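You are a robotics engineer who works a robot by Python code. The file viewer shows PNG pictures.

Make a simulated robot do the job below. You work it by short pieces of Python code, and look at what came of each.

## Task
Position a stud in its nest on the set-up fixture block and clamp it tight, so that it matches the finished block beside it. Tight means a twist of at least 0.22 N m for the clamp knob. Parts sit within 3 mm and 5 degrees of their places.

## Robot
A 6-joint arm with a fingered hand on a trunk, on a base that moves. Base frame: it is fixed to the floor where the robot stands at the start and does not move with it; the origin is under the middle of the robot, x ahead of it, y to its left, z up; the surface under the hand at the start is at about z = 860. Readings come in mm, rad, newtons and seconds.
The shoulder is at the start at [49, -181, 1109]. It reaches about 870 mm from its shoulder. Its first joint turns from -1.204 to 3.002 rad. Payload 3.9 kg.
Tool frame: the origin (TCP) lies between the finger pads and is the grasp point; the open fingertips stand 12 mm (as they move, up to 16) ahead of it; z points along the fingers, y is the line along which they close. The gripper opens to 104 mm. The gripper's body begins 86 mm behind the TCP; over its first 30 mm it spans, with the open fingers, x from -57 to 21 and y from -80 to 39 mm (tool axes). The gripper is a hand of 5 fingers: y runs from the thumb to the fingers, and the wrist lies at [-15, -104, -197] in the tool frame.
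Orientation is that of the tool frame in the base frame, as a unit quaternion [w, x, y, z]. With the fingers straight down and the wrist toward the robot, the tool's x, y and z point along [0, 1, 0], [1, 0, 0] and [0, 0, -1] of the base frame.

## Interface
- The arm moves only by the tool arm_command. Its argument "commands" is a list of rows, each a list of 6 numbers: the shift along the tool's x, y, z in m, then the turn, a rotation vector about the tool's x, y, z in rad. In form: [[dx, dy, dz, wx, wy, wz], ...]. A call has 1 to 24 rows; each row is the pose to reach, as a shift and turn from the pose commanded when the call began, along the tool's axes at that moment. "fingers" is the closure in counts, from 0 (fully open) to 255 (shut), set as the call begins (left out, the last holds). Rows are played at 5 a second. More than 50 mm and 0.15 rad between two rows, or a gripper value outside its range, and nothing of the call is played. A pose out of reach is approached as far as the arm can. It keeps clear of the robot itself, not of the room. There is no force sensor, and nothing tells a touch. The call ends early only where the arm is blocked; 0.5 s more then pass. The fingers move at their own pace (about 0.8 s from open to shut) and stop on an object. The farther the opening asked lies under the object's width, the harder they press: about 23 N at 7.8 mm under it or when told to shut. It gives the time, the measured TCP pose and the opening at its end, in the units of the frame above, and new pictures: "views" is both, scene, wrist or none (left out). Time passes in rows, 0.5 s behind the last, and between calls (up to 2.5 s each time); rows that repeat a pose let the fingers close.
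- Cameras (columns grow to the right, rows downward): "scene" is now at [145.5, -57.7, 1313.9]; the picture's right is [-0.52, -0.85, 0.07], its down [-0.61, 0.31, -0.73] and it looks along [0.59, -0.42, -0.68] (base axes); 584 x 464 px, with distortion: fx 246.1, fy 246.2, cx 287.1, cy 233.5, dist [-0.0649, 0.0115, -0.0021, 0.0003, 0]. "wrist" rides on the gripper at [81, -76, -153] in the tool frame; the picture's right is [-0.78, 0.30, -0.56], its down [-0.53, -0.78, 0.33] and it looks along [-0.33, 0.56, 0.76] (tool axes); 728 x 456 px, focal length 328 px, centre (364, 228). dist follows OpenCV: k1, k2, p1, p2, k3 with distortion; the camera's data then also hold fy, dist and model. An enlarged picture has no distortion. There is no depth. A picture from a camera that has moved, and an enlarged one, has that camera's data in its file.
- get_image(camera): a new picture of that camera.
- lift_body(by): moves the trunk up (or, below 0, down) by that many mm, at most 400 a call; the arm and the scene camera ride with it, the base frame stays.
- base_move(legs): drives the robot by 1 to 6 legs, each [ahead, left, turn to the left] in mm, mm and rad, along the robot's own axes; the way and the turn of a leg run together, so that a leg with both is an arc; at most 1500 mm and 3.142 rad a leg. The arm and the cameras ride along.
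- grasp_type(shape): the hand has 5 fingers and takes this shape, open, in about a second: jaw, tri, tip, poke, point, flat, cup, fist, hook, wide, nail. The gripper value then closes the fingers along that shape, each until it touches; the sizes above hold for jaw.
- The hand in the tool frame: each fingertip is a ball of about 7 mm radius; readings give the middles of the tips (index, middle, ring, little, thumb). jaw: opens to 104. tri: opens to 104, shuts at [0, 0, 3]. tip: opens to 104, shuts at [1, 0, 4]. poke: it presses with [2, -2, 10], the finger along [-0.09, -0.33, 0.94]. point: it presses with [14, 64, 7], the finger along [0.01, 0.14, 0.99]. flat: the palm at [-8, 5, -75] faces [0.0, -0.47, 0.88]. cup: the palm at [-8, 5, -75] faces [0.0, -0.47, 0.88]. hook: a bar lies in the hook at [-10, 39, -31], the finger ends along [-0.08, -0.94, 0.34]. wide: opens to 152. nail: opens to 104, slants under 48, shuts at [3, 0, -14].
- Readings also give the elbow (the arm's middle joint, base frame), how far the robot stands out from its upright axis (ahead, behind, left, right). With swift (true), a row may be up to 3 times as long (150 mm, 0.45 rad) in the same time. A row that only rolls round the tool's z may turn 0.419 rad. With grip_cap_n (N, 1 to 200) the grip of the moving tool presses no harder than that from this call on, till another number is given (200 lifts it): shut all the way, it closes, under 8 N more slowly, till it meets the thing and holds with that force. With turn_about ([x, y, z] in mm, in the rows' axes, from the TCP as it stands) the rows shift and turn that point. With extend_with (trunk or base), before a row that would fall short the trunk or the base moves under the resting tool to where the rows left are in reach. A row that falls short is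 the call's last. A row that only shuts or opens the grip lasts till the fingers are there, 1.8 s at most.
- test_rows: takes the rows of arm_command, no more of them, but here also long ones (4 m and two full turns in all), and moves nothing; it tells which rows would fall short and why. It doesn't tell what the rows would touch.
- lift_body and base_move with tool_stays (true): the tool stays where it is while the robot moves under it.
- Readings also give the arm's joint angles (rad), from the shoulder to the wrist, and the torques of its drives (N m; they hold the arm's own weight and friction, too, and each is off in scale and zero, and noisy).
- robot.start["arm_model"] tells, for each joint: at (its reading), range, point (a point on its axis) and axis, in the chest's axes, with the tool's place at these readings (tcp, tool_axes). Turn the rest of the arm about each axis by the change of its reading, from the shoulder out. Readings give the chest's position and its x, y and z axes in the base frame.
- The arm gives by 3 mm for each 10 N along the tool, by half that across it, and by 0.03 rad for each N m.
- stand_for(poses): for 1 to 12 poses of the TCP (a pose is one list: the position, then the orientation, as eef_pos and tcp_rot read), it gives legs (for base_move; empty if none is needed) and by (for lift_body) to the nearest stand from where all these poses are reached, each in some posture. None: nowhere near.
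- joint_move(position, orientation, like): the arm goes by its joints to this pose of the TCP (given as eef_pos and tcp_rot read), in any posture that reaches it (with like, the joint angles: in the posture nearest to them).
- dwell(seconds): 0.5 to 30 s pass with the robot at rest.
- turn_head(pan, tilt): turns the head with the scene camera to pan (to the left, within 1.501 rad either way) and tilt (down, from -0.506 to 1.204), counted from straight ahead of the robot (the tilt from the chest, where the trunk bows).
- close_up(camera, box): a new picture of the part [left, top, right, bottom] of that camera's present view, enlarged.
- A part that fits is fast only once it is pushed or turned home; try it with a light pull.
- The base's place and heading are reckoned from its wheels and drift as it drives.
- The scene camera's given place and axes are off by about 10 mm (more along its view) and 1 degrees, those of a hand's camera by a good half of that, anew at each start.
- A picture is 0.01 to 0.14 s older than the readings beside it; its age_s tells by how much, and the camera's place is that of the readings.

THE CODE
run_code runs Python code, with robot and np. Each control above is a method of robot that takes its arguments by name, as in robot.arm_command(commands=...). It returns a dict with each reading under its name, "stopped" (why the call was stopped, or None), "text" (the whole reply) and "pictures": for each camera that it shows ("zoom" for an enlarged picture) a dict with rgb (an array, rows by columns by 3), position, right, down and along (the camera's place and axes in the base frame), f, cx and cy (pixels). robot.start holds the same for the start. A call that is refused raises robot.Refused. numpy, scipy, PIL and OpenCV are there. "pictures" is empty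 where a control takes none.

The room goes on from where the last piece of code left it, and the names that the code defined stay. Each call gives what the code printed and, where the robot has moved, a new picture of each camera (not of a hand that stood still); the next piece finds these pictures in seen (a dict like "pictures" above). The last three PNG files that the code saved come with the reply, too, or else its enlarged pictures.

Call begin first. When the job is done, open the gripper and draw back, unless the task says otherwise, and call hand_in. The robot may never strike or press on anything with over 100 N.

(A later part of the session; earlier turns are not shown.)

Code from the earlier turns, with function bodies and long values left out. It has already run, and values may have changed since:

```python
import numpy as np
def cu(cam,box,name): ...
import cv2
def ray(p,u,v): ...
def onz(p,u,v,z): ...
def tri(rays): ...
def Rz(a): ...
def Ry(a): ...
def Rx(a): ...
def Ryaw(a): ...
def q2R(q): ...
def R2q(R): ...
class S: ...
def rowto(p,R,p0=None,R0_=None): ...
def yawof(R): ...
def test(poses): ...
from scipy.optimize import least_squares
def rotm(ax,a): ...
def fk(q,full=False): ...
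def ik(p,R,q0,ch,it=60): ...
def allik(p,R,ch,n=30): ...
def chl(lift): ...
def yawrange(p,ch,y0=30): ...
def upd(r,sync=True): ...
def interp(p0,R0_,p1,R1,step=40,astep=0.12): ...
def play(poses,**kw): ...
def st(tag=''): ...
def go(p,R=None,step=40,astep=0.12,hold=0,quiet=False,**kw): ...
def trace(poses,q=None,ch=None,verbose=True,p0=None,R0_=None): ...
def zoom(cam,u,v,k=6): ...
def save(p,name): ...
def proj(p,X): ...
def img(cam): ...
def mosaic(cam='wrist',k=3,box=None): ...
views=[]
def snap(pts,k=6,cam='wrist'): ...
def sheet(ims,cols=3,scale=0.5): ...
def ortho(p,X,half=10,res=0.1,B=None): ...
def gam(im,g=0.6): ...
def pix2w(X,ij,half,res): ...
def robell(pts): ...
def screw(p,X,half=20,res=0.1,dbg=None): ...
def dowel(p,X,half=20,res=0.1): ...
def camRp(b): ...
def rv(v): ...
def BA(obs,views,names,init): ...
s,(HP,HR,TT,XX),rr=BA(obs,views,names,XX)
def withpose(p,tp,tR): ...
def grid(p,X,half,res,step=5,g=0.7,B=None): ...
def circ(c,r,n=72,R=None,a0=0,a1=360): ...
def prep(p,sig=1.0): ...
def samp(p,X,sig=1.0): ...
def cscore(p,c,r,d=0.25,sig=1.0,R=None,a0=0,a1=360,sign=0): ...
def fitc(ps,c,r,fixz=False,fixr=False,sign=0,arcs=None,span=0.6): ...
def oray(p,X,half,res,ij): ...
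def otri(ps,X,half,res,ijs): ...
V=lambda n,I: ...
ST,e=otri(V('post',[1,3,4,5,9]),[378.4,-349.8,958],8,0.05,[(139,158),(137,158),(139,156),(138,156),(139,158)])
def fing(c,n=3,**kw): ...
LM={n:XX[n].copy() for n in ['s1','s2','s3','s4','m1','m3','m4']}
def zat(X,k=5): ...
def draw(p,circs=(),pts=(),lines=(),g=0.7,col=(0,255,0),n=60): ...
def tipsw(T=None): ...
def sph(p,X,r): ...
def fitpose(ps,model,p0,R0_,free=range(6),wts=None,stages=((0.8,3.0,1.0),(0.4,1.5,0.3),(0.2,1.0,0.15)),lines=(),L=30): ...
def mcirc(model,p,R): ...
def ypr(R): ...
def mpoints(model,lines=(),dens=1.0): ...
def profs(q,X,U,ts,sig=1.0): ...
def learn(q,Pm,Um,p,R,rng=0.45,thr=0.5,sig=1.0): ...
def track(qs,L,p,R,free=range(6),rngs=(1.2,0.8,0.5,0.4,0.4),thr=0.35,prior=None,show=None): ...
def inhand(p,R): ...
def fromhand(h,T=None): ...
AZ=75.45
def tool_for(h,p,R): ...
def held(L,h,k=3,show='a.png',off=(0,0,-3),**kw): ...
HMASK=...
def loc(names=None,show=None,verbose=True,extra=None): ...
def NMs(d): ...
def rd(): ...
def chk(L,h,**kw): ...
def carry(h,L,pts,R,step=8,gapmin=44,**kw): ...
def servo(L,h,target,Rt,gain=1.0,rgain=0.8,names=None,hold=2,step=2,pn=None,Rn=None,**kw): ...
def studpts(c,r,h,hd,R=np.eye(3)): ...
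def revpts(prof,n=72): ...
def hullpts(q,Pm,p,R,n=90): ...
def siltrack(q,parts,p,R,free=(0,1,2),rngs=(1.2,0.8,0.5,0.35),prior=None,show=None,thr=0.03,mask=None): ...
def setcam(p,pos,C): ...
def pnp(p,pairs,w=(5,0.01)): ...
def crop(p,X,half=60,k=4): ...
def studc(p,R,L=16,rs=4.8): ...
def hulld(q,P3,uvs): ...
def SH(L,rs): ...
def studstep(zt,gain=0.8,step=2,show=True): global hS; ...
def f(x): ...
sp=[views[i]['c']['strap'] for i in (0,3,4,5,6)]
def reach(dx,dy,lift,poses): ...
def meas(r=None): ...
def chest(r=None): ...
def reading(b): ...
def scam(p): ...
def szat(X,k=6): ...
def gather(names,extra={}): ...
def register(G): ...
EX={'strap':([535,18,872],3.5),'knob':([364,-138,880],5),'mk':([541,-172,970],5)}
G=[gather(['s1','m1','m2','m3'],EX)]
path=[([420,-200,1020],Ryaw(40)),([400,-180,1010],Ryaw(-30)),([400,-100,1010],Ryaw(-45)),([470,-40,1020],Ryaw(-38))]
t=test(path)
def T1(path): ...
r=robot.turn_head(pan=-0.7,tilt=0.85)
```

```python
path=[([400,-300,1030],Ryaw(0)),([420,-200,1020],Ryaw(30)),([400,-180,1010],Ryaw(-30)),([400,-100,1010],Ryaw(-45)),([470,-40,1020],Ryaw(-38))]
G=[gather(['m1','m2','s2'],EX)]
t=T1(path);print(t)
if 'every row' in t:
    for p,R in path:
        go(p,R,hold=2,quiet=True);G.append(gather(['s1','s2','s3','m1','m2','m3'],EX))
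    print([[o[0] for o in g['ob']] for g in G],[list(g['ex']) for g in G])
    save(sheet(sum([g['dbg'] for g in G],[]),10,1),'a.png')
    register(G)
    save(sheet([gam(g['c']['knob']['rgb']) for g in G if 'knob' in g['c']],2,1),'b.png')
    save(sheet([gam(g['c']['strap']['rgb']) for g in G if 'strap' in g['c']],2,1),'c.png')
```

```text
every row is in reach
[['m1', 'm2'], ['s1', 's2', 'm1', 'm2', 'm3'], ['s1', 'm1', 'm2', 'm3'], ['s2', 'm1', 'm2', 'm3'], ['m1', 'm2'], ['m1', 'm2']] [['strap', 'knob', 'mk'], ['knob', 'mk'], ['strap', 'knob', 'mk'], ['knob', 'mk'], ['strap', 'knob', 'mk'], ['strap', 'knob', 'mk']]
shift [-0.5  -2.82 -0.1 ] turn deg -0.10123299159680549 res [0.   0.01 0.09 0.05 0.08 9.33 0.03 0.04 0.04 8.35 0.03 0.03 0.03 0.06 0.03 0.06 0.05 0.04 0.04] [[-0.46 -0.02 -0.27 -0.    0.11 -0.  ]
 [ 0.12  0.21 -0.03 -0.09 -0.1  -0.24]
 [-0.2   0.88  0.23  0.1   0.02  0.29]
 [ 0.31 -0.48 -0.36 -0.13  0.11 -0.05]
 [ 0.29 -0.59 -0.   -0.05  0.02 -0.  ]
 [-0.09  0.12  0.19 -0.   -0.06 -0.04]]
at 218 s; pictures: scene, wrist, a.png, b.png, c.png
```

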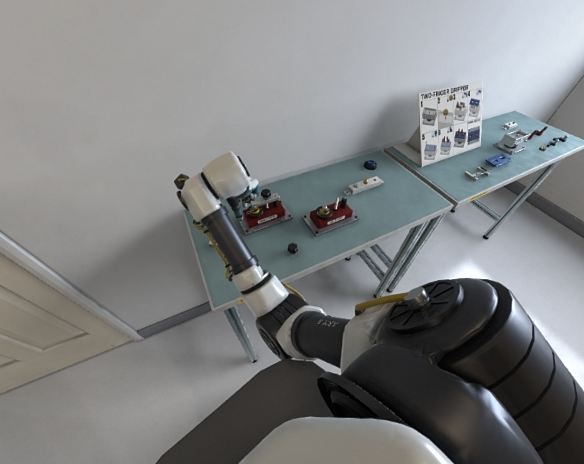

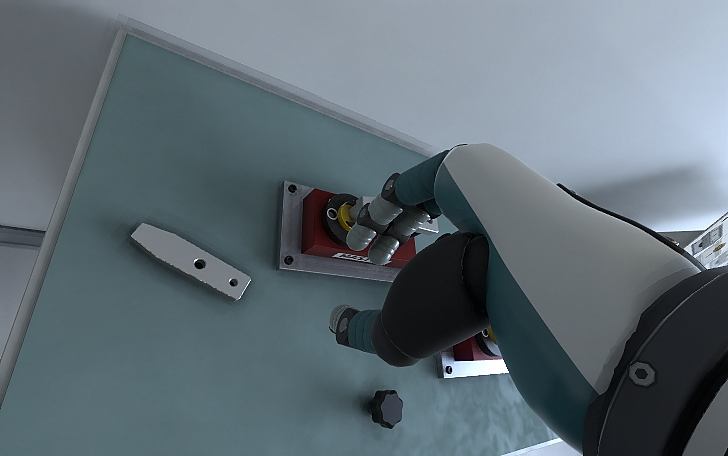

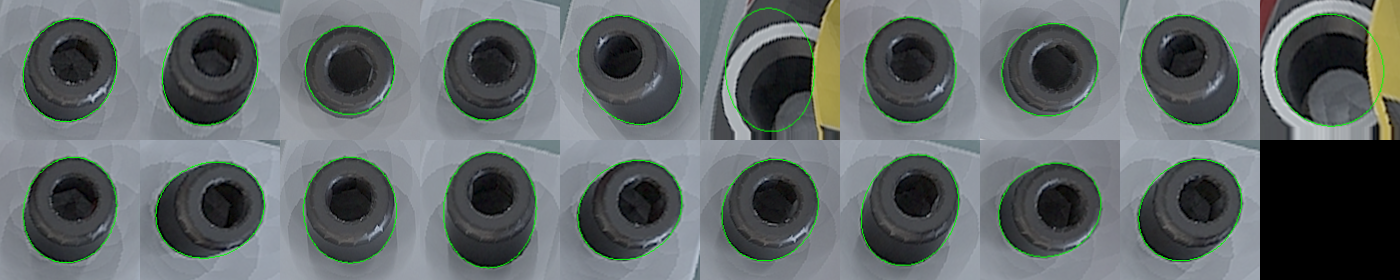

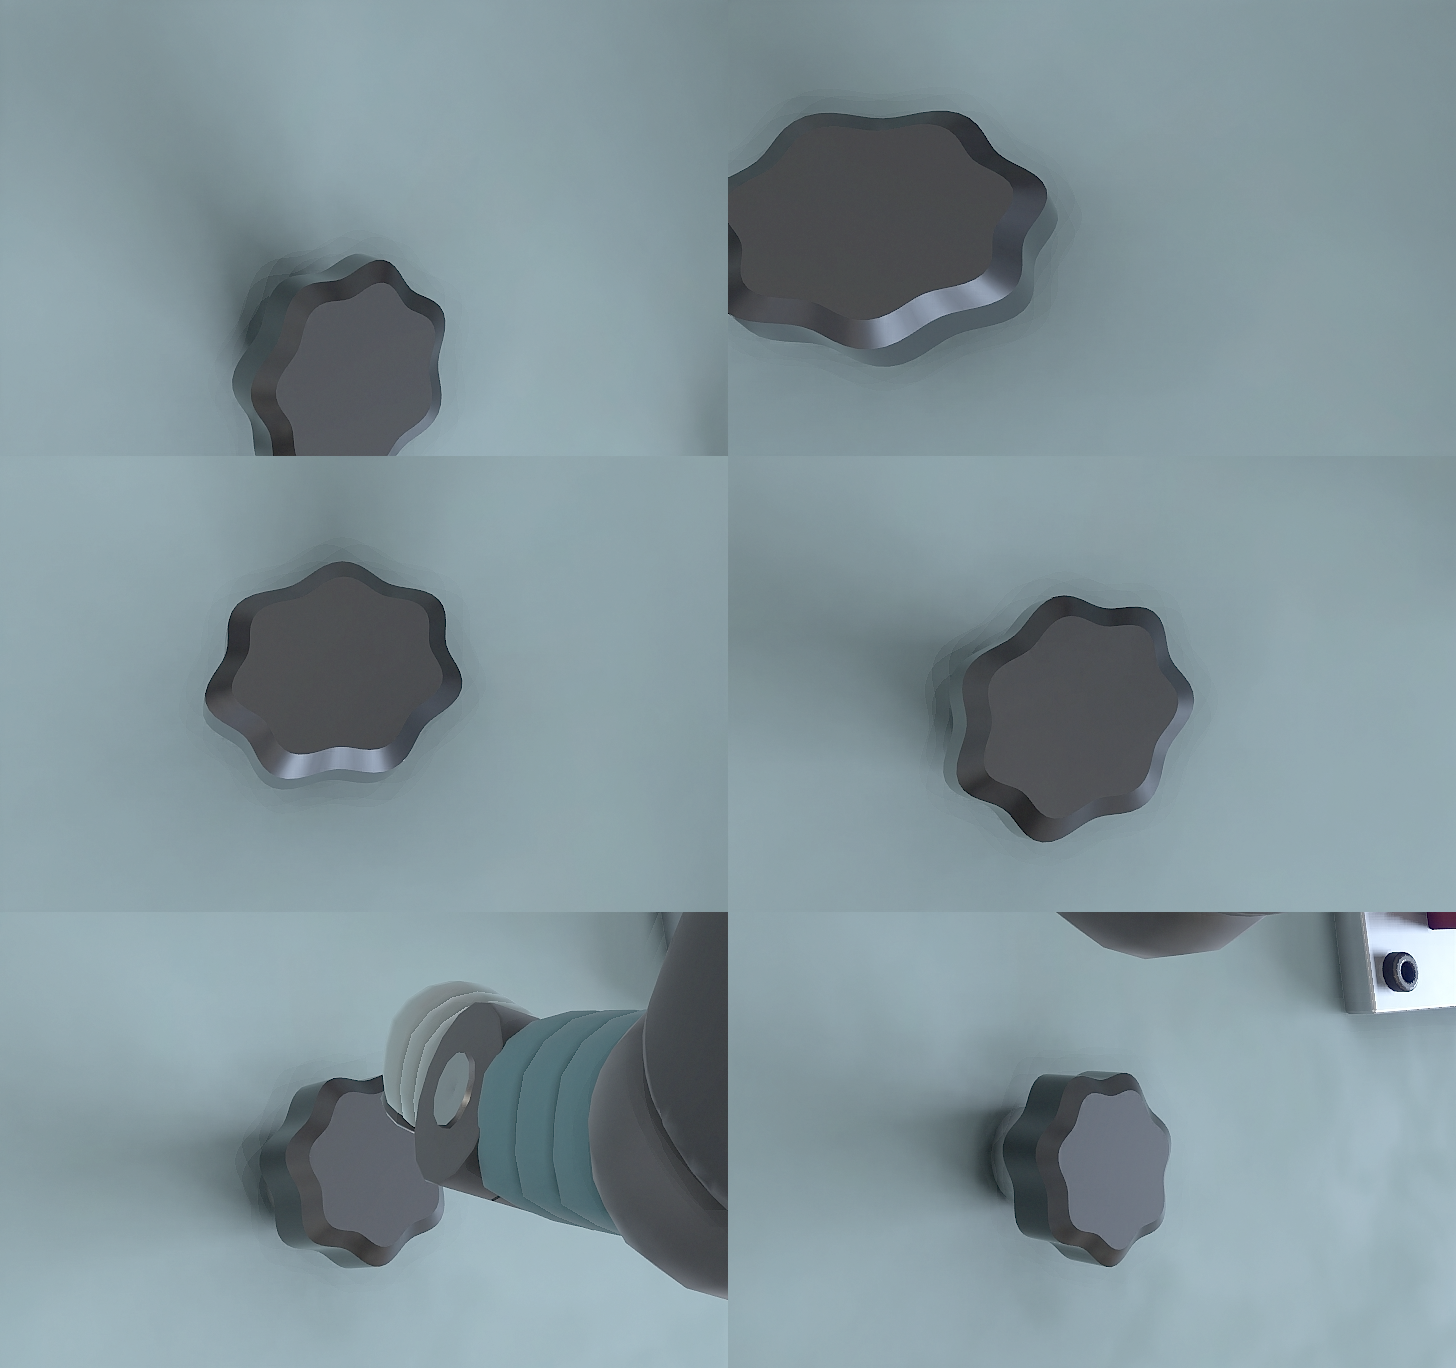

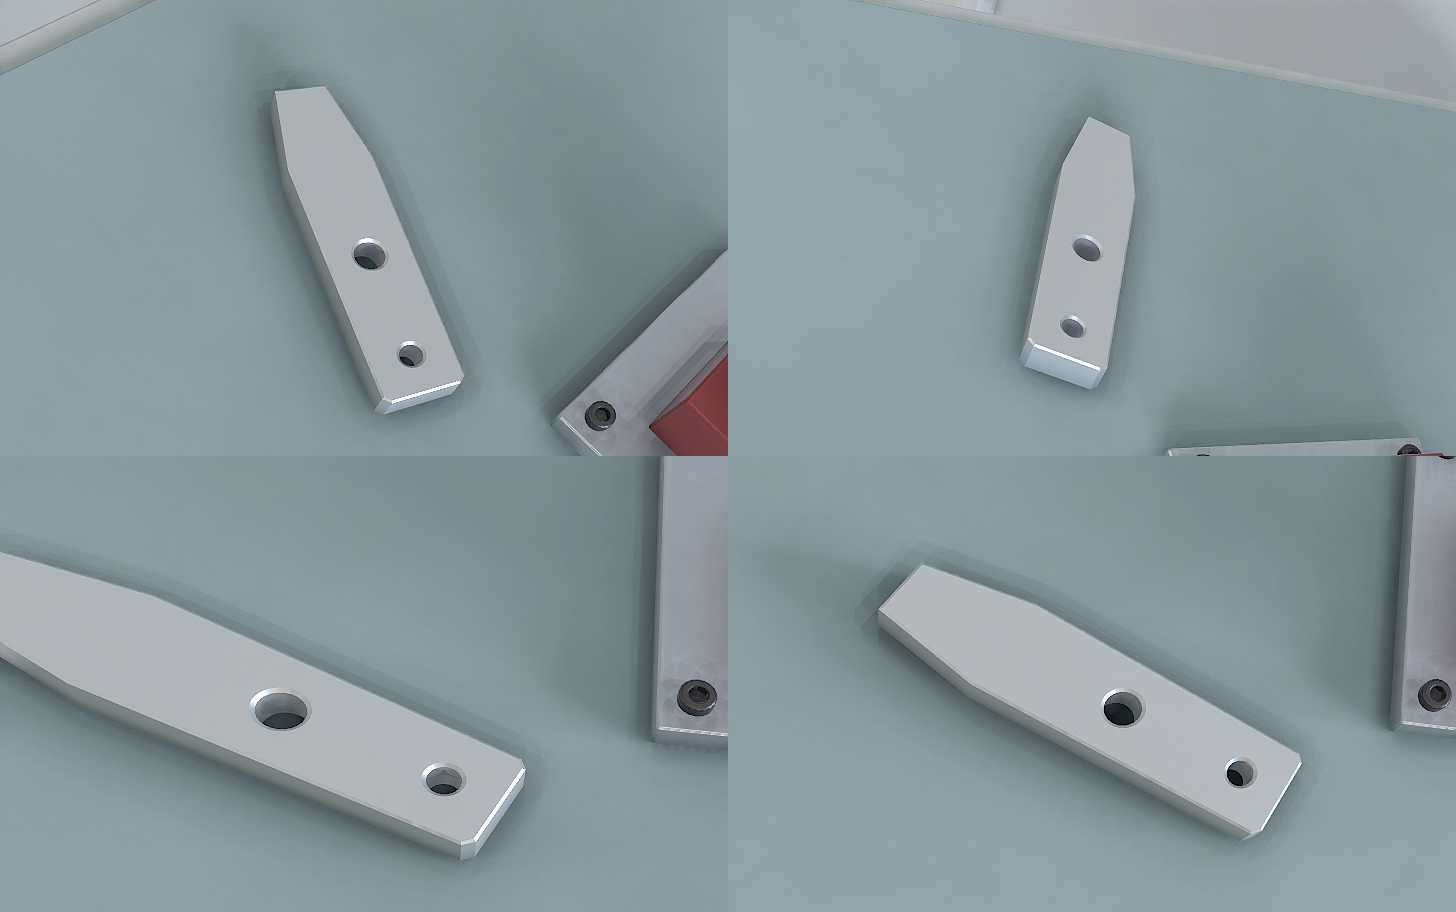

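```python
sp2=[g['c']['strap'] for g in G if 'strap' in g['c']]
c1=fitc(sp2+sp[1:],[528.06,8.95,871.8],4.24,span=0.3);c2=fitc(sp2+sp[1:],[507.89,-15.85,871.8],3.25,span=0.3);az=np.degrees(np.arctan2(*(c1-c2)[[1,0]]));print(c1,c2,az)
c1o=fitc(sp2+sp[1:],[c1[0],c1[1],872.6],5.1,span=0.15);c2o=fitc(sp2+sp[1:],[c2[0],c2[1],872.6],4.1,span=0.15);print(c1o,c2o)
SP0=np.array([c1[0],c1[1],872.55]);SR0=Rz(az)
Bs=(SR0[:,0],-SR0[:,1])
save(sheet([grid(q,SP0+SR0@[10,0,0],62,0.125,5,0.9,Bs)[330:660] for q in (sp2[3],sp2[0],sp2[1])],1,1),'a.png')
kv=[g['c']['knob'] for g in G]
save(sheet([grid(q,[364,-140,888],25,0.125,5,0.55) for q in kv]+[grid(views[i]['c']['knob'],[364,-140,888],25,0.125,5,0.55) for i in (3,4)],4,1),'b.png')
```

```text
[528.12   9.03 871.76   4.23] [507.98 -15.72 871.71   3.25] 50.86009195503948
[528.12   9.03 871.76   4.23] [507.98 -15.72 871.71   3.25]
at 218 s; pictures: a.png, b.png
```

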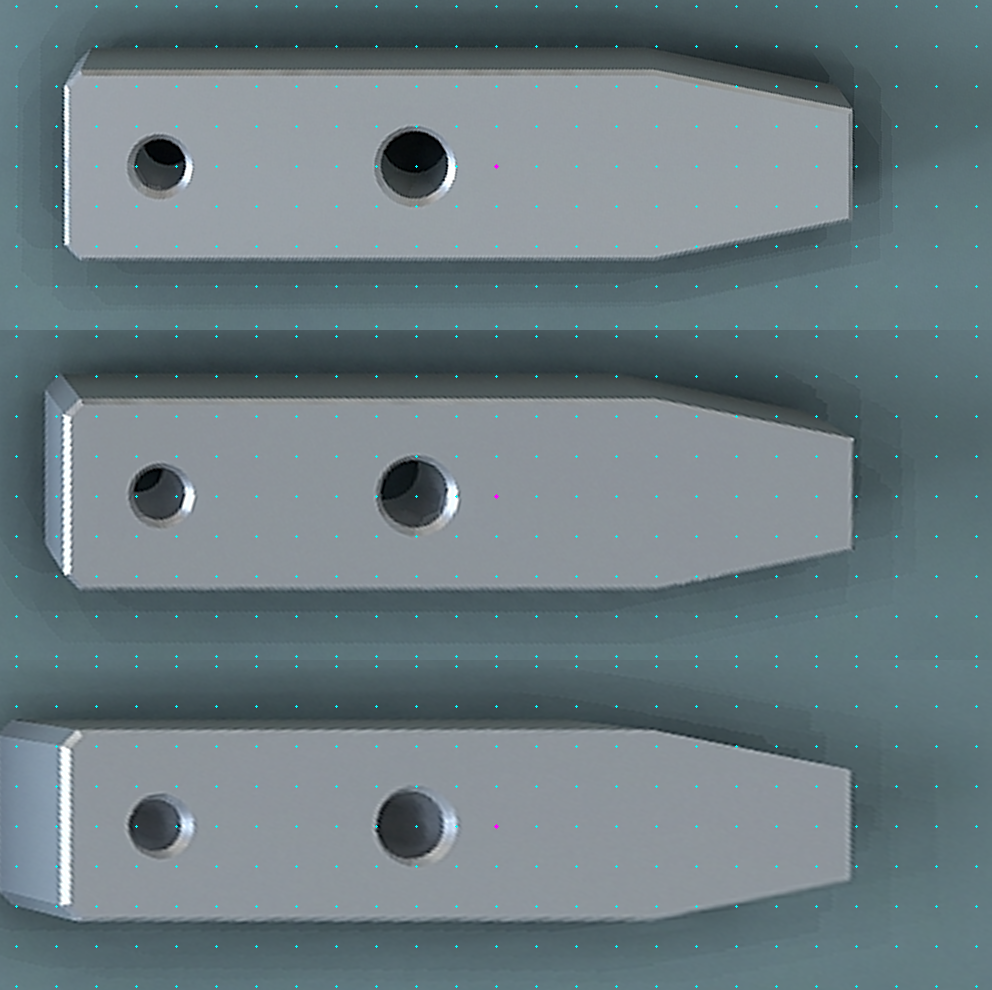

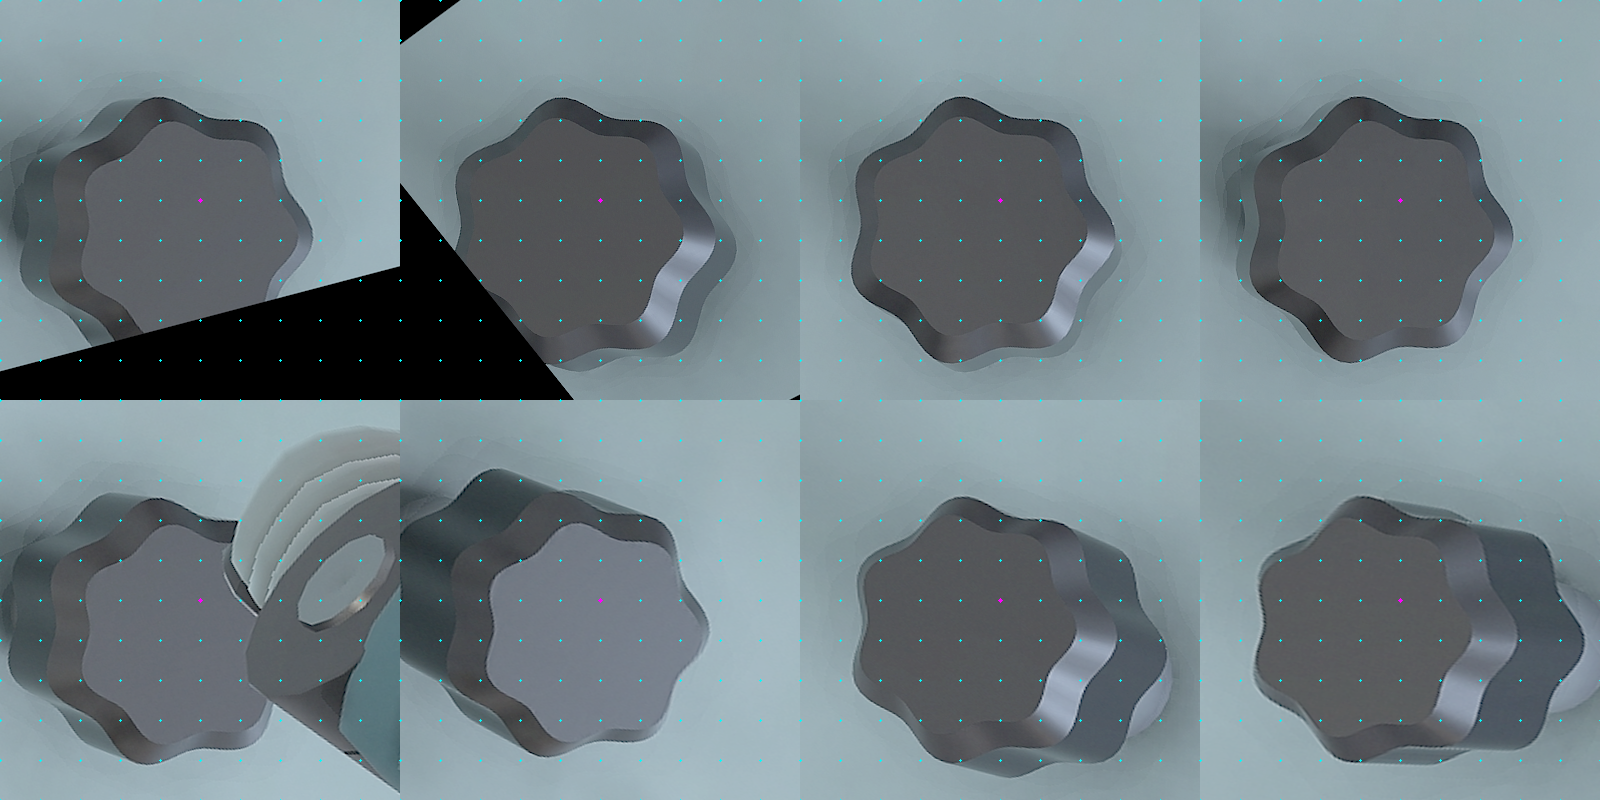

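```python
Rg=Ryaw(az-90)@Rx(-0.7)
tgt=SP0+SR0@[3.6,0,0]+[0,0,-0.6]-Rg@[0,0.3,0]
fing(135,2,grip_cap_n=13)
go(np.r_[tgt[:2],980],Rg,quiet=True);go(tgt+[0,0,30],step=20,quiet=True);go(tgt+[0,0,8],step=8,quiet=True);go(tgt+[0,0,0.5],step=2.5,hold=2)
loc(['m1','m2']);print(inhand(SP0,SR0)[0],S.last['joint torques'])
SM=[([0,0,-0.8],4.23),([-31.9,0,-0.83],3.25),([0,0,0],5.1),([-31.9,0,0],4.1)]
SLn=[([-41,11.6,0],[29,11.6,0],[0,1,0]),([-41,-11.8,-0.2],[29,-11.8,-0.2],[0,-1,0]),([31,11.5,0],[53.5,7,0],[.2,.98,0]),([31,-11.6,0],[53.5,-7,0],[.2,-.98,0]),([54.4,-6,0],[54.4,6,0],[1,0,0]),([-41,12,-11.8],[29,12,-11.8],[0,1,0]),([31,11.8,-11.8],[53.5,7.3,-11.8],[.2,.98,0]),([54.5,-6,-11.8],[54.5,6,-11.8],[1,0,0])]
zb=zat(SP0+SR0@[14,0,-3],2.2)
save(draw(zb,mcirc(SM,SP0,SR0),lines=[(SP0+SR0@np.array(a,float),SP0+SR0@np.array(b,float)) for a,b,u in SLn],n=16),'a.png')
```

```text
p [531.66  11.45 872.2 ] err [ 1.5  -0.56 -0.24] rot err deg [0.03 0.35 0.22] yaw -38.9 gap 47.9 q [ 0.47 -0.14  0.    1.22 -0.58 -1.21  0.79] t 223.7
loc [531.64  11.07 871.63] -cmd [ 1.48 -0.93 -0.82] rot-cmd [0.03 0.26 0.18] -read [0. 0. 0.] {}
[-3.81 -1.44 -0.93] [15.1, -1.51, -0.61, 7.08, -1.14, 0.55, -0.07]
at 224 s; pictures: scene, wrist, a.png
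```

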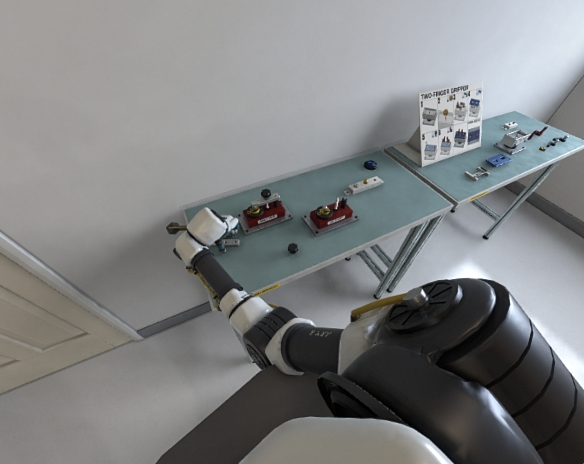

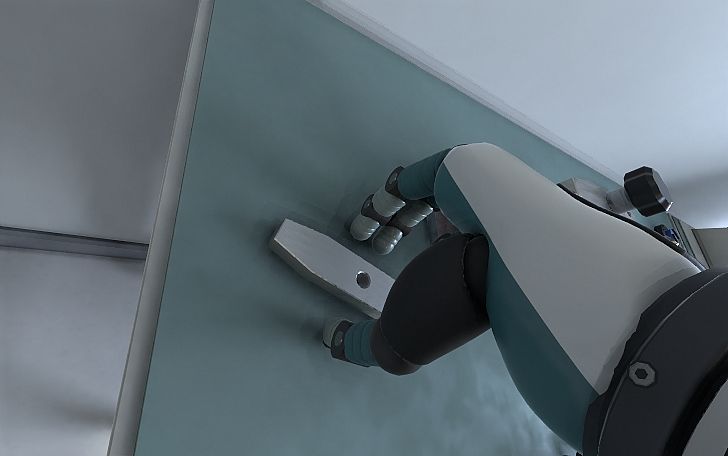

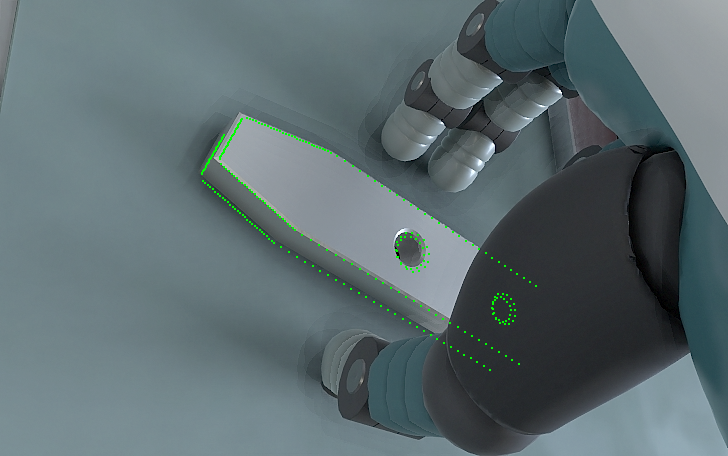

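```python
SM=[([0,0,-0.8],4.23),([0,0,0],5.1)]
SLn=[([-14,11.6,0],[29,11.6,0],[0,1,0]),([-14,-11.7,-0.1],[29,-11.7,-0.1],[0,-1,0]),([31,11.4,0],[53.5,6.95,0],[.2,.98,0]),([31,-11.5,0],[53.5,-7,0],[.2,-.98,0]),([54.25,-6,0],[54.25,6,0],[1,0,0]),([-14,12,-11.6],[29,12,-11.6],[0,1,0]),([31,11.8,-11.6],[53.5,7.35,-11.6],[.2,.98,0]),([54.65,-6,-11.6],[54.65,6,-11.6],[1,0,0])]
LSg=(*mpoints(SM,SLn,1.5),None)
zb=zat(SP0+SR0@[20,0,-3],3.2)
p_,R_,inf=track(zb,LSg,SP0,SR0,free=[0,1,5],rngs=(1.8,1.2,0.8,0.5,0.3));print(p_,ypr(R_),inf,inhand(p_,R_)[0])
p_,R_,inf=track(zb,LSg,p_,R_,free=[0,1,2,5],rngs=(0.6,0.4,0.3,0.25),show='a.png');print(p_,ypr(R_),inf,inhand(p_,R_)[0])
p2,R2,inf=track(zb,LSg,p_,R_,rngs=(0.4,0.3,0.25));print(p2,ypr(R2),inf,inhand(p2,R2)[0])
```

```text
[529.5    9.46 872.55] [51.65  0.    0.  ] (248, 417, 0.08) [-2.6  -0.64 -0.92]
[529.7    8.02 870.49] [51.17  0.    0.  ] (313, 417, 0.027) [-3.59  0.4   1.15]
[529.73   7.97 870.43] [50.08  1.57  0.76] (380, 417, 0.021) [-3.61  0.45  1.22]
at 224 s; pictures: a.png
```

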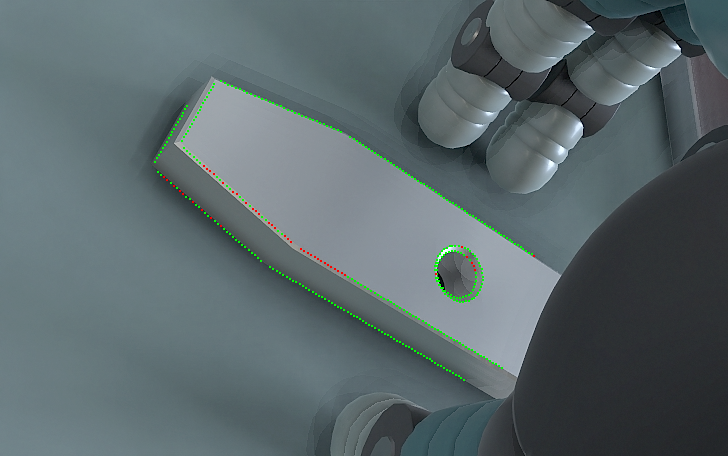

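```python
zh=zat(SP0,6)
f_=fitc([zh],[529.0,9.5,871.75],4.23,fixz=True,fixr=True,span=0.4);print(f_)
Pc=np.array([f_[0],f_[1],872.55])
ims=[grid(zb,Pc+SR0@[42,0,0],16,0.05,2,0.8,Bs),grid(zh,Pc,16,0.05,2,0.8,Bs),grid(sp2[3],SP0+SR0@[42,0,0],16,0.05,2,0.8,Bs),grid(sp2[0],SP0+SR0@[42,0,0],16,0.05,2,0.8,Bs)]
save(sheet(ims,2,1),'a.png')
```

```text
[529.41   9.53 871.75   4.23]
at 224 s; pictures: a.png
```

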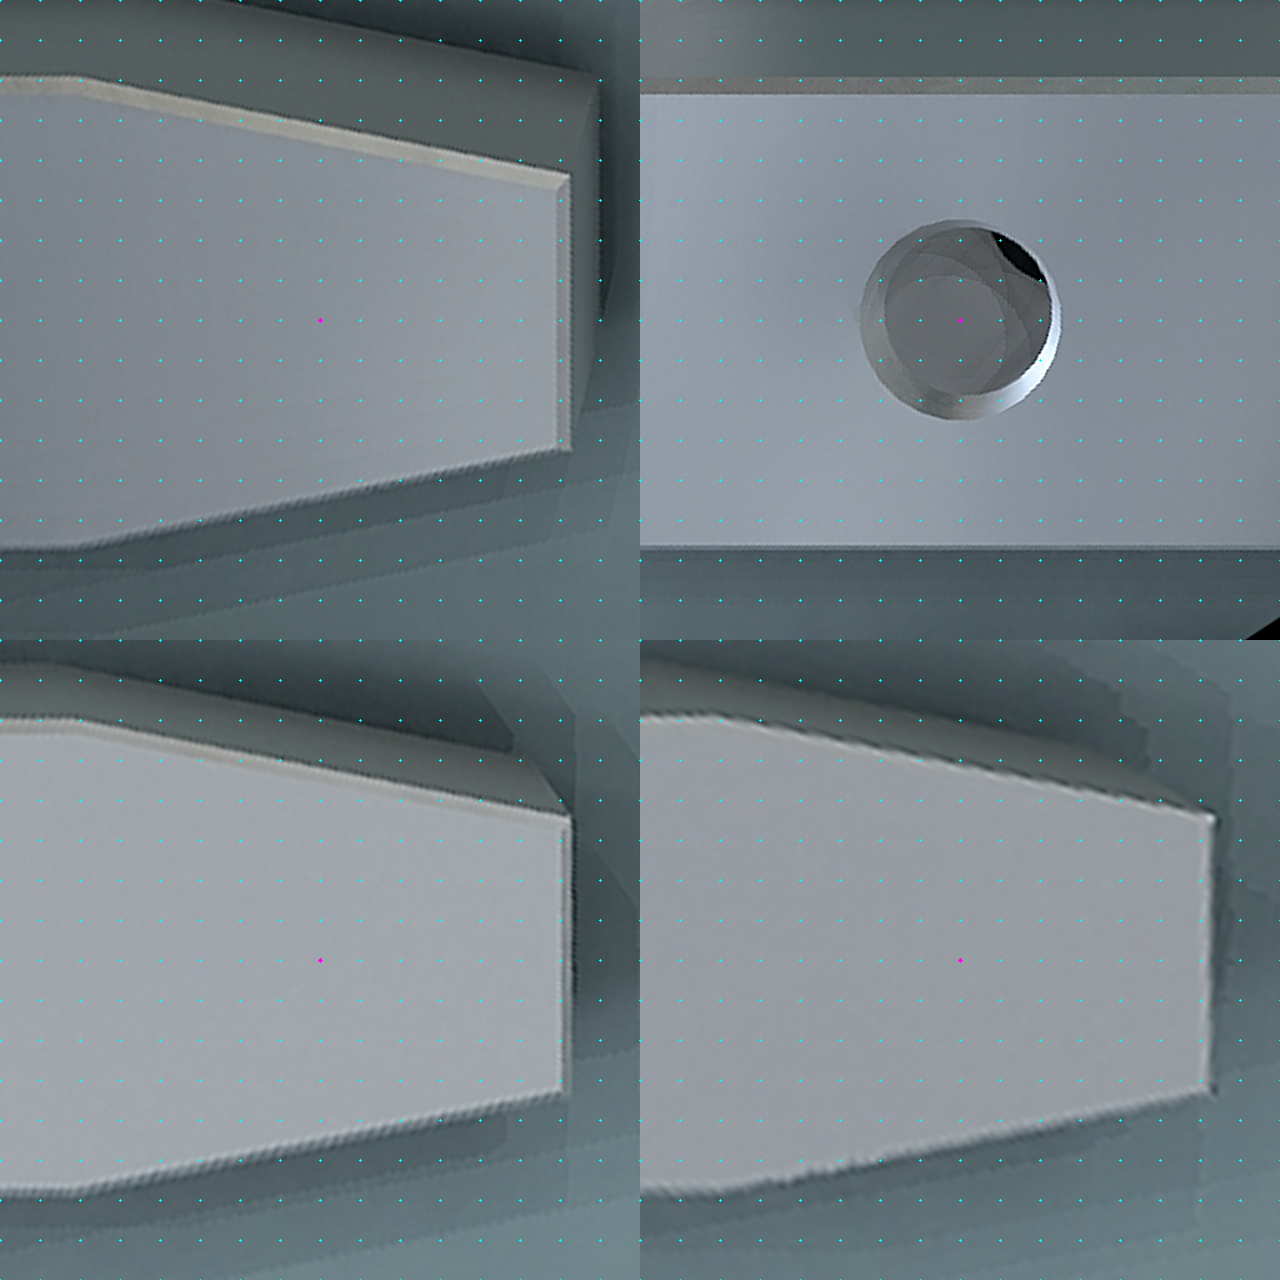

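```python
Pc=np.array([529.41,9.53,872.55]);Rc=Rz(az+0.1)
SLn=[([-12,11.28,0],[29,11.28,0],[0,1,0]),([-12,11.88,-.6],[29,11.88,-.6],[0,1,0]),([-14,-11.88,-0.6],[29,-11.88,-0.6],[0,-1,0]),([31,11.05,0],[53.3,6.6,0],[.2,.98,0]),([31,11.68,-.6],[53.8,7.1,-.6],[.2,.98,0]),([31,-11.68,-.6],[53.8,-7.1,-.6],[.2,-.98,0]),([53.97,-6,0],[53.97,6,0],[1,0,0]),([54.57,-6,-.6],[54.57,6,-.6],[1,0,0]),([-8,11.9,-11.5],[29,11.9,-11.5],[0,1,0]),([31,11.7,-11.5],[53.5,7.2,-11.5],[.2,.98,0]),([54.6,-6,-11.5],[54.6,6,-11.5],[1,0,0])]
SM=[([0,0,-0.8],4.22),([0,0,0],5.02)]
LS=learn(zb,*mpoints(SM,SLn,2),Pc,Rc,rng=0.3,thr=0.25);print(len(LS[0]))
hT=inhand(Pc,Rc);print(hT[0])
go(S.p+S.R@[hT[0][0]+3.6,hT[0][1]-0.3,0],hold=2)
def schk(h,show='a.png',**kw):
    return held(LS,h,k=3.2,off=fromhand(h)[1]@[20,0,-3],show=show,thr=0.2,**kw)
rd();z=zat(Pc+Rc@[20,0,-3],3.2);p_,R_,inf=track(z,LS,Pc,Rc,free=[0,1,5],thr=0.2,rngs=(1.8,1.2,0.8,0.5,0.3));hT=inhand(p_,R_);print(hT[0],inf)
for c in [175,255]:
    r=fing(c,4,grip_cap_n=14);print(c,r['finger_gap'],r['fingertips'])
rd();pn,Rn,hT,z=schk(hT,rngs=(2,1.2,0.8,0.5,0.3,0.3))
go(S.p+[0,0,8],step=2,hold=1)
rd();pn,Rn,hT,z=schk(hT,show='b.png',rngs=(2,1.2,0.8,0.5,0.3,0.3));print(S.last['fingertips'])
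```

```text
653
[-2.6  -0.76 -0.92]
 p [531.97  14.25 873.1 ] err [2.   0.8  0.67] rot err deg [0.08 0.24 0.22] yaw -38.9 gap 47.9 q [ 0.47 -0.14  0.    1.22 -0.58 -1.21  0.79] t 224.3
[-4.84  0.35  0.28] (630, 653, 0.02)
175 32.9 [[8.9, 23.5, 3.9], [-9.4, 24.1, 4.2], [-24.7, -7.5, -55.4], [-36.2, -8.0, -61.8], [0.0, -24.0, 2.9]]
255 17.6 [[8.3, 15.0, 3.4], [-8.6, 15.0, 4.0], [-24.9, -6.3, -63.8], [-36.1, -6.9, -69.4], [0.2, -17.8, 3.1]]
part [526.8   11.07 873.56] [51.63  0.39 -0.47] (514, 653, 0.02) in hand [-4.98 -2.13 -0.9 ] moved [-0.14 -2.47 -1.19] [ 0.6   0.12 -0.72]
 p [530.87  13.45 881.9 ] err [0.9  0.   1.47] rot err deg [0.08 0.24 0.22] yaw -38.9 gap 17.6 q [ 0.47 -0.15  0.    1.25 -0.58 -1.23  0.77] t 229.2
part [525.92  10.51 882.  ] [51.98  0.95 -0.15] (507, 653, 0.019) in hand [-4.91 -2.11 -0.85] moved [0.07 0.02 0.06] [ 0.23 -0.59 -0.29]
[[8.3, 15.0, 3.4], [-8.6, 15.0, 4.0], [-24.9, -4.8, -65.2], [-35.9, -6.2, -70.4], [0.2, -17.8, 3.1]]
at 229 s; pictures: scene, wrist, a.png, b.png
```

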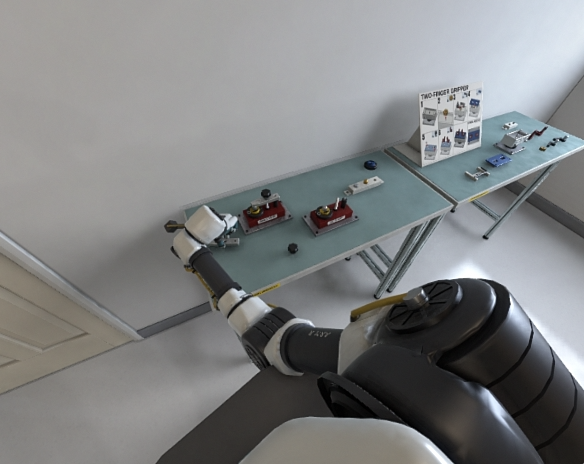

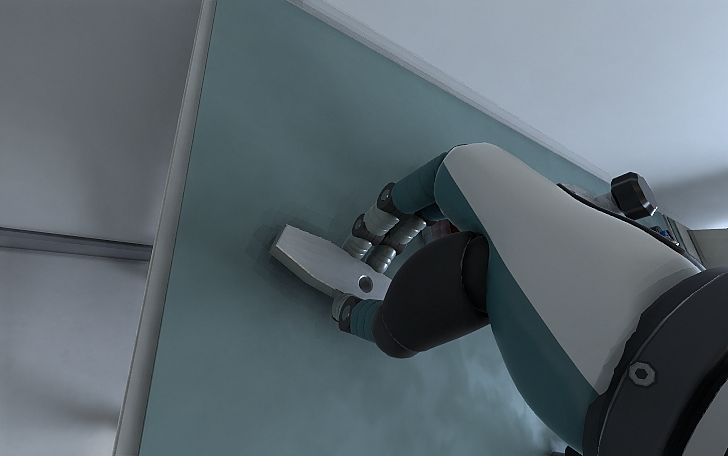

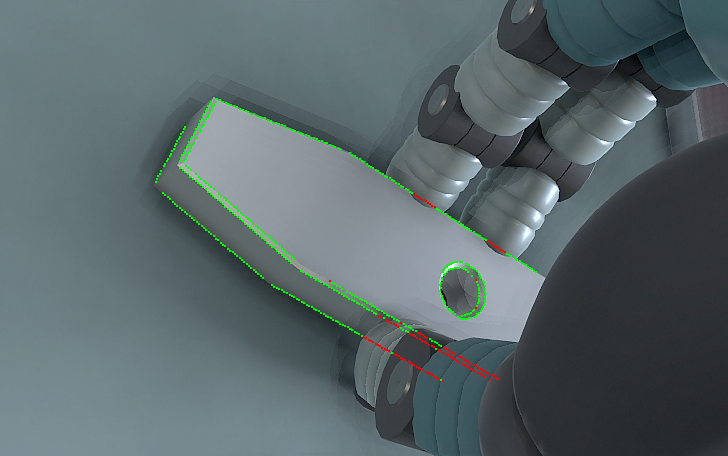

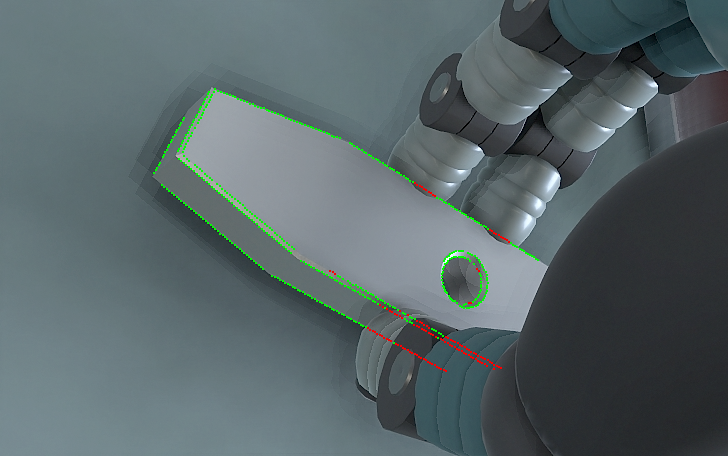

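```python
def carry2(h,pts,step=8):
    for p,R in pts:
        tp,tR=tool_for(h,p,R);go(tp,tR,step=step,astep=0.03,quiet=True)
        rd();pn,Rn,h2,z=schk(h)
        if S.last['finger_gap']<12 or np.abs(h2[0]-h[0]).max()>1.2: print('CHECK GRIP');return h2,False
        h=h2
    return h,True
TS=np.array([ST[0],ST[1],948.6]);print(TS)
pts=[([480,10,886],Rz(60)),([435,-40,886],Rz(AZ)),([430,-175,890],Rz(AZ)),([428,-180,976],Rz(AZ)),([403,-265,976],Rz(AZ)),([TS[0],TS[1],976],Rz(AZ))]
t=T1([tool_for(hT,p,R) for p,R in pts]+[tool_for(hT,TS,Rz(AZ))]);print(t)
if 'every row' in t:
    hT,ok=carry2(hT,pts)
    if ok:
        fing(255,2);loc(['s1','s2','s3','m3','m4','m1'],show='b.png');pn,Rn,hT,z=schk(hT);print('err',pn-TS,ypr(Rn)-[AZ,0,0])
        zs=szat(TS+[0,0,5]);save(gam(zs['rgb']),'c.png')
```

```text
[ 378.5  -348.74  948.6 ]
every row is in reach
part [480.01  10.16 886.84] [59.9   0.03  0.24] (493, 653, 0.032) in hand [-4.92 -2.09 -0.8 ] moved [-0.    0.02  0.05] [ 0.07 -0.07  0.03]
part [434.73 -39.53 885.51] [76.67  4.32 -1.75] (370, 653, 0.039) in hand [-5.02 -1.72 -1.04] moved [-0.11  0.37 -0.24] [ 4.53  0.72 -1.21]
part [ 430.56 -174.1   892.3 ] [73.98 -3.72  1.84] (425, 653, 0.034) in hand [-5.02 -1.87 -0.62] moved [ 0.   -0.15  0.42] [-4.1  -0.84  1.26]
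part [ 427.37 -178.94  977.8 ] [75.34 -0.27  0.1 ] (352, 653, 0.034) in hand [-4.84 -1.99 -0.87] moved [ 0.18 -0.12 -0.25] [-0.19  0.36  0.21]
part [ 403.96 -264.42  976.35] [75.88  5.14 -0.73] (346, 653, 0.044) in hand [-4.75 -1.48 -0.75] moved [0.09 0.51 0.12] [ 5.52 -0.59 -0.44]
part [ 387.12 -326.49  975.18] [75.34 -2.77  1.33] (404, 653, 0.033) in hand [-4.95 -1.7  -0.3 ] moved [-0.2  -0.22  0.45] [-4.37 -0.26 -0.02]
loc [ 390.53 -321.09  975.89] -cmd [ 9.25 23.48  0.38] rot-cmd [0.07 1.39 0.01] -read [0.65 1.15 0.73] {'s1': 0.15, 's2': 0.08, 's3': 0.06, 'm3': 0.06, 'm4': 0.04}
part [ 387.56 -325.38  975.98] [75.43 -2.8   1.28] (411, 653, 0.034) in hand [-4.93 -1.69 -0.3 ] moved [ 0.02  0.01 -0.  ] [-0.04  0.09 -0.05]
err [ 9.06 23.36 27.38] [-0.02 -2.8   1.28]
at 246 s; pictures: scene, wrist, b.png, a.png, c.png
```

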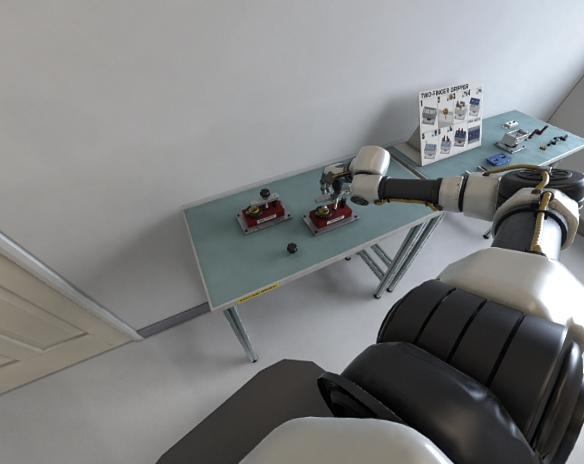

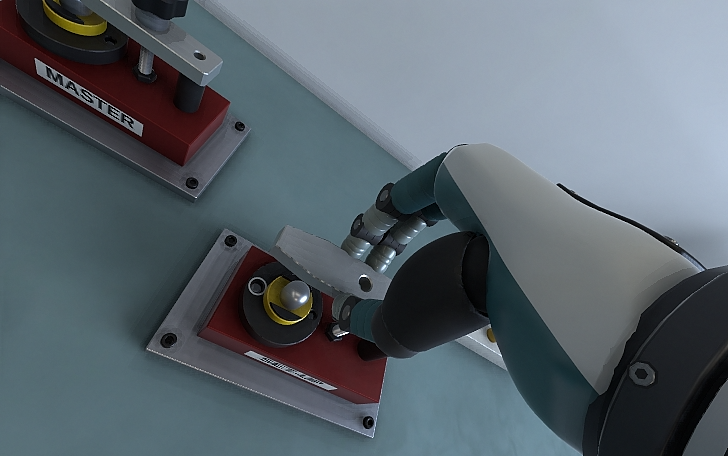

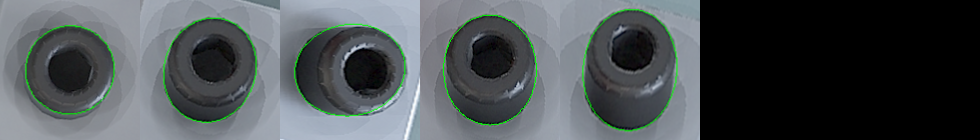

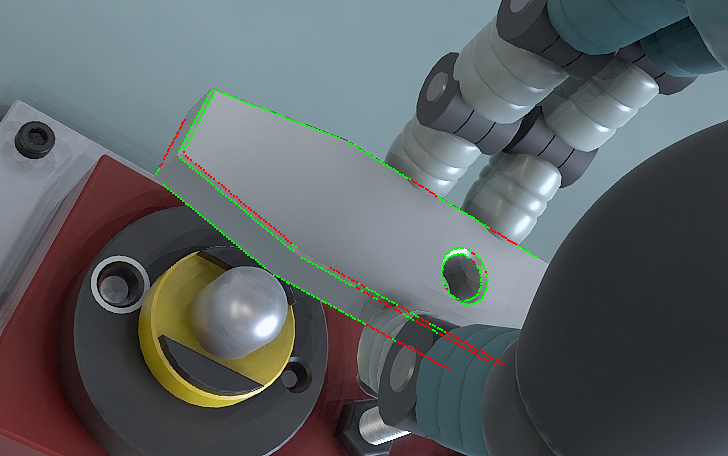

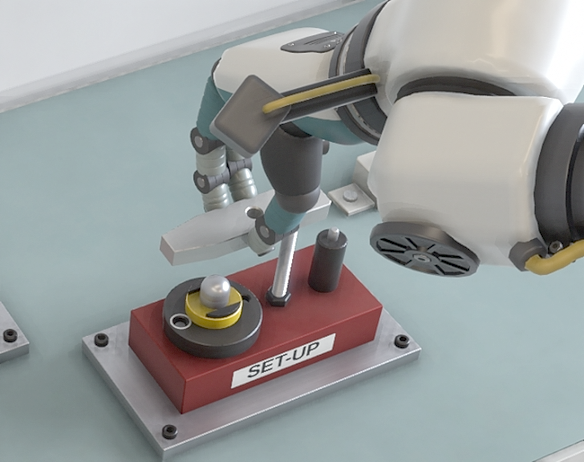

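```python
print(S.last['text']);print(S.p)
S.p,S.R=S.T[0].copy(),S.T[1].copy()
tp,tR=tool_for(hT,TS+[0,0,27],Rz(AZ))
print(T1([(tp,S.R)]));print(T1([(S.p+[0,0,10],S.R)]))
trace([(tp,S.R),(tp-[0,0,27],S.R)],verbose=2)
print(allik(S.p,S.R,chest()));print(allik(tp,S.R,chest()))
```

```text
clock: 245.8
eef_pos: [390.9, -319.6, 975.6]
tcp_rot: [0.037, 0.795, 0.605, 0.034]
finger_gap: 16.6
shape: tri
fingertips: [[9.3, 14.9, 4.9], [-9.0, 15.8, 3.7], [-24.9, -5.9, -65.8], [-35.9, -6.2, -70.4], [0.2, -17.8, 3.1]]
joint angles: [-0.449, 1.44, 0.0, 1.723, 0.761, -0.524, 0.876]
joint torques: [8.12, 14.42, -0.58, 0.63, -0.96, 0.52, -0.02]
elbow: [-31.6, -264.7, 1266.0]
joints allow a turn about the tool's z of: [2.094, 0.0]
trunk travel left (down, up): [-418.0, 39.0]
robot x, y, heading: [-53.7, 242.3, 0.002]
stands out: [490.0, 306.0, 294.0, 628.0]
chest position: [-78.9, 237.4, 1315.5]
chest axes: [[1.0, 0.0018, -0.005], [-0.0018, 1.0, 0.0045], [0.005, -0.0045, 1.0]]
head pan, tilt: [-0.702, 0.85]
[ 381.28 -344.57  975.51]
would fall short: row 1 (row 1: the arm can't take that pose from this posture; short by 23.0 mm and 0.0 rad; another posture of the arm reaches the last pose; with extend_with the robot looks for a place from which the rows are in reach)
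would fall short: row 1 (row 1: the arm can't take that pose from this posture; short by 10.0 mm and 0.0 rad; the last pose is in reach with the trunk moved by -400.0 mm; with extend_with the robot looks for a place from which the rows are in reach)
[ 381.47 -344.44  975.46] [-0.49  1.48  0.    1.65  0.86 -0.44  0.81] 0.01
-> [ 381.47 -344.44  975.46] -16 [-0.49  1.48  0.    1.65  0.86 -0.44  0.81] 0.01 False
[ 381.47 -344.44  948.46] [-0.28  1.24  0.    1.62  0.86 -0.61  0.54] 0.0001
-> [ 381.47 -344.44  948.46] -16 [-0.28  1.24  0.    1.62  0.86 -0.61  0.54] 0.0001 False
[array([-0.35,  1.35,  0.  ,  1.71,  0.8 , -0.61,  0.73]), array([-0.61,  1.58,  0.  ,  1.69,  0.65, -0.37,  1.13])]
[array([-0.68,  1.66,  0.  ,  1.3 , -1.02,  0.2 ,  2.85])]
at 246 s; pictures: scene, wrist
```

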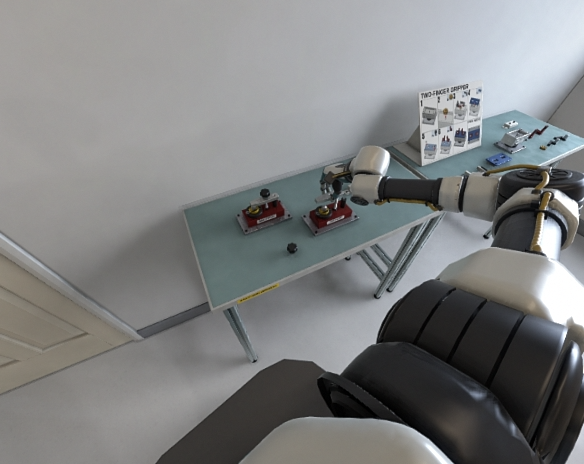

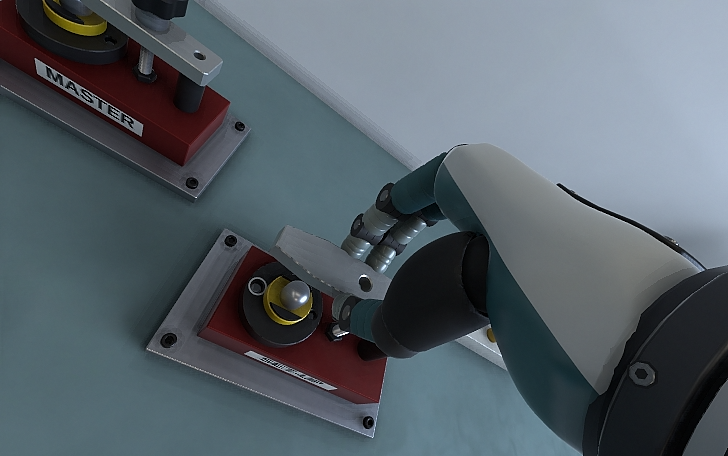

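```python
def play(poses,**kw):
    r=None
    for i in range(0,len(poses),24):
        ch=poses[i:i+24]
        rows=[[float(x) for x in rowto(p,R)] for p,R in ch]
        r=robot.arm_command(commands=rows,**kw)
        S.last=r
        if r['stopped'] or 'short' in r['text']:
            print('STOPPED',r['stopped']); print(r['text']); S.p,S.R=meas(r); raise RuntimeError('stopped')
        S.p,S.R=np.array(ch[-1][0],float),ch[-1][1]
    return r
Rh=Ryaw(-15.5)@Rx(-0.3)
print(T1([(S.p+[5,10,0],S.R),([410,-265,976],Rh),([428,-180,976],Rh),([430,-175,890],Rh)]))
go(S.p+[5,8,0],step=2.5)
go(S.p+[8,14,0],step=3)
```

```text
every row is in reach
 p [ 394.19 -314.01  976.2 ] err [-1.34 -0.92  0.31] rot err deg [0.04 0.06 0.03] yaw -15.6 gap 16.6 q [-0.32  1.32  0.    1.74  0.78 -0.65  0.74] t 246.9
 p [ 401.51 -300.22  976.2 ] err [-2.02 -1.13  0.31] rot err deg [ 0.11 -0.03 -0.05] yaw -15.7 gap 16.6 q [-0.22  1.22  0.    1.76  0.75 -0.77  0.67] t 248.4
at 248 s; pictures: scene, wrist
```

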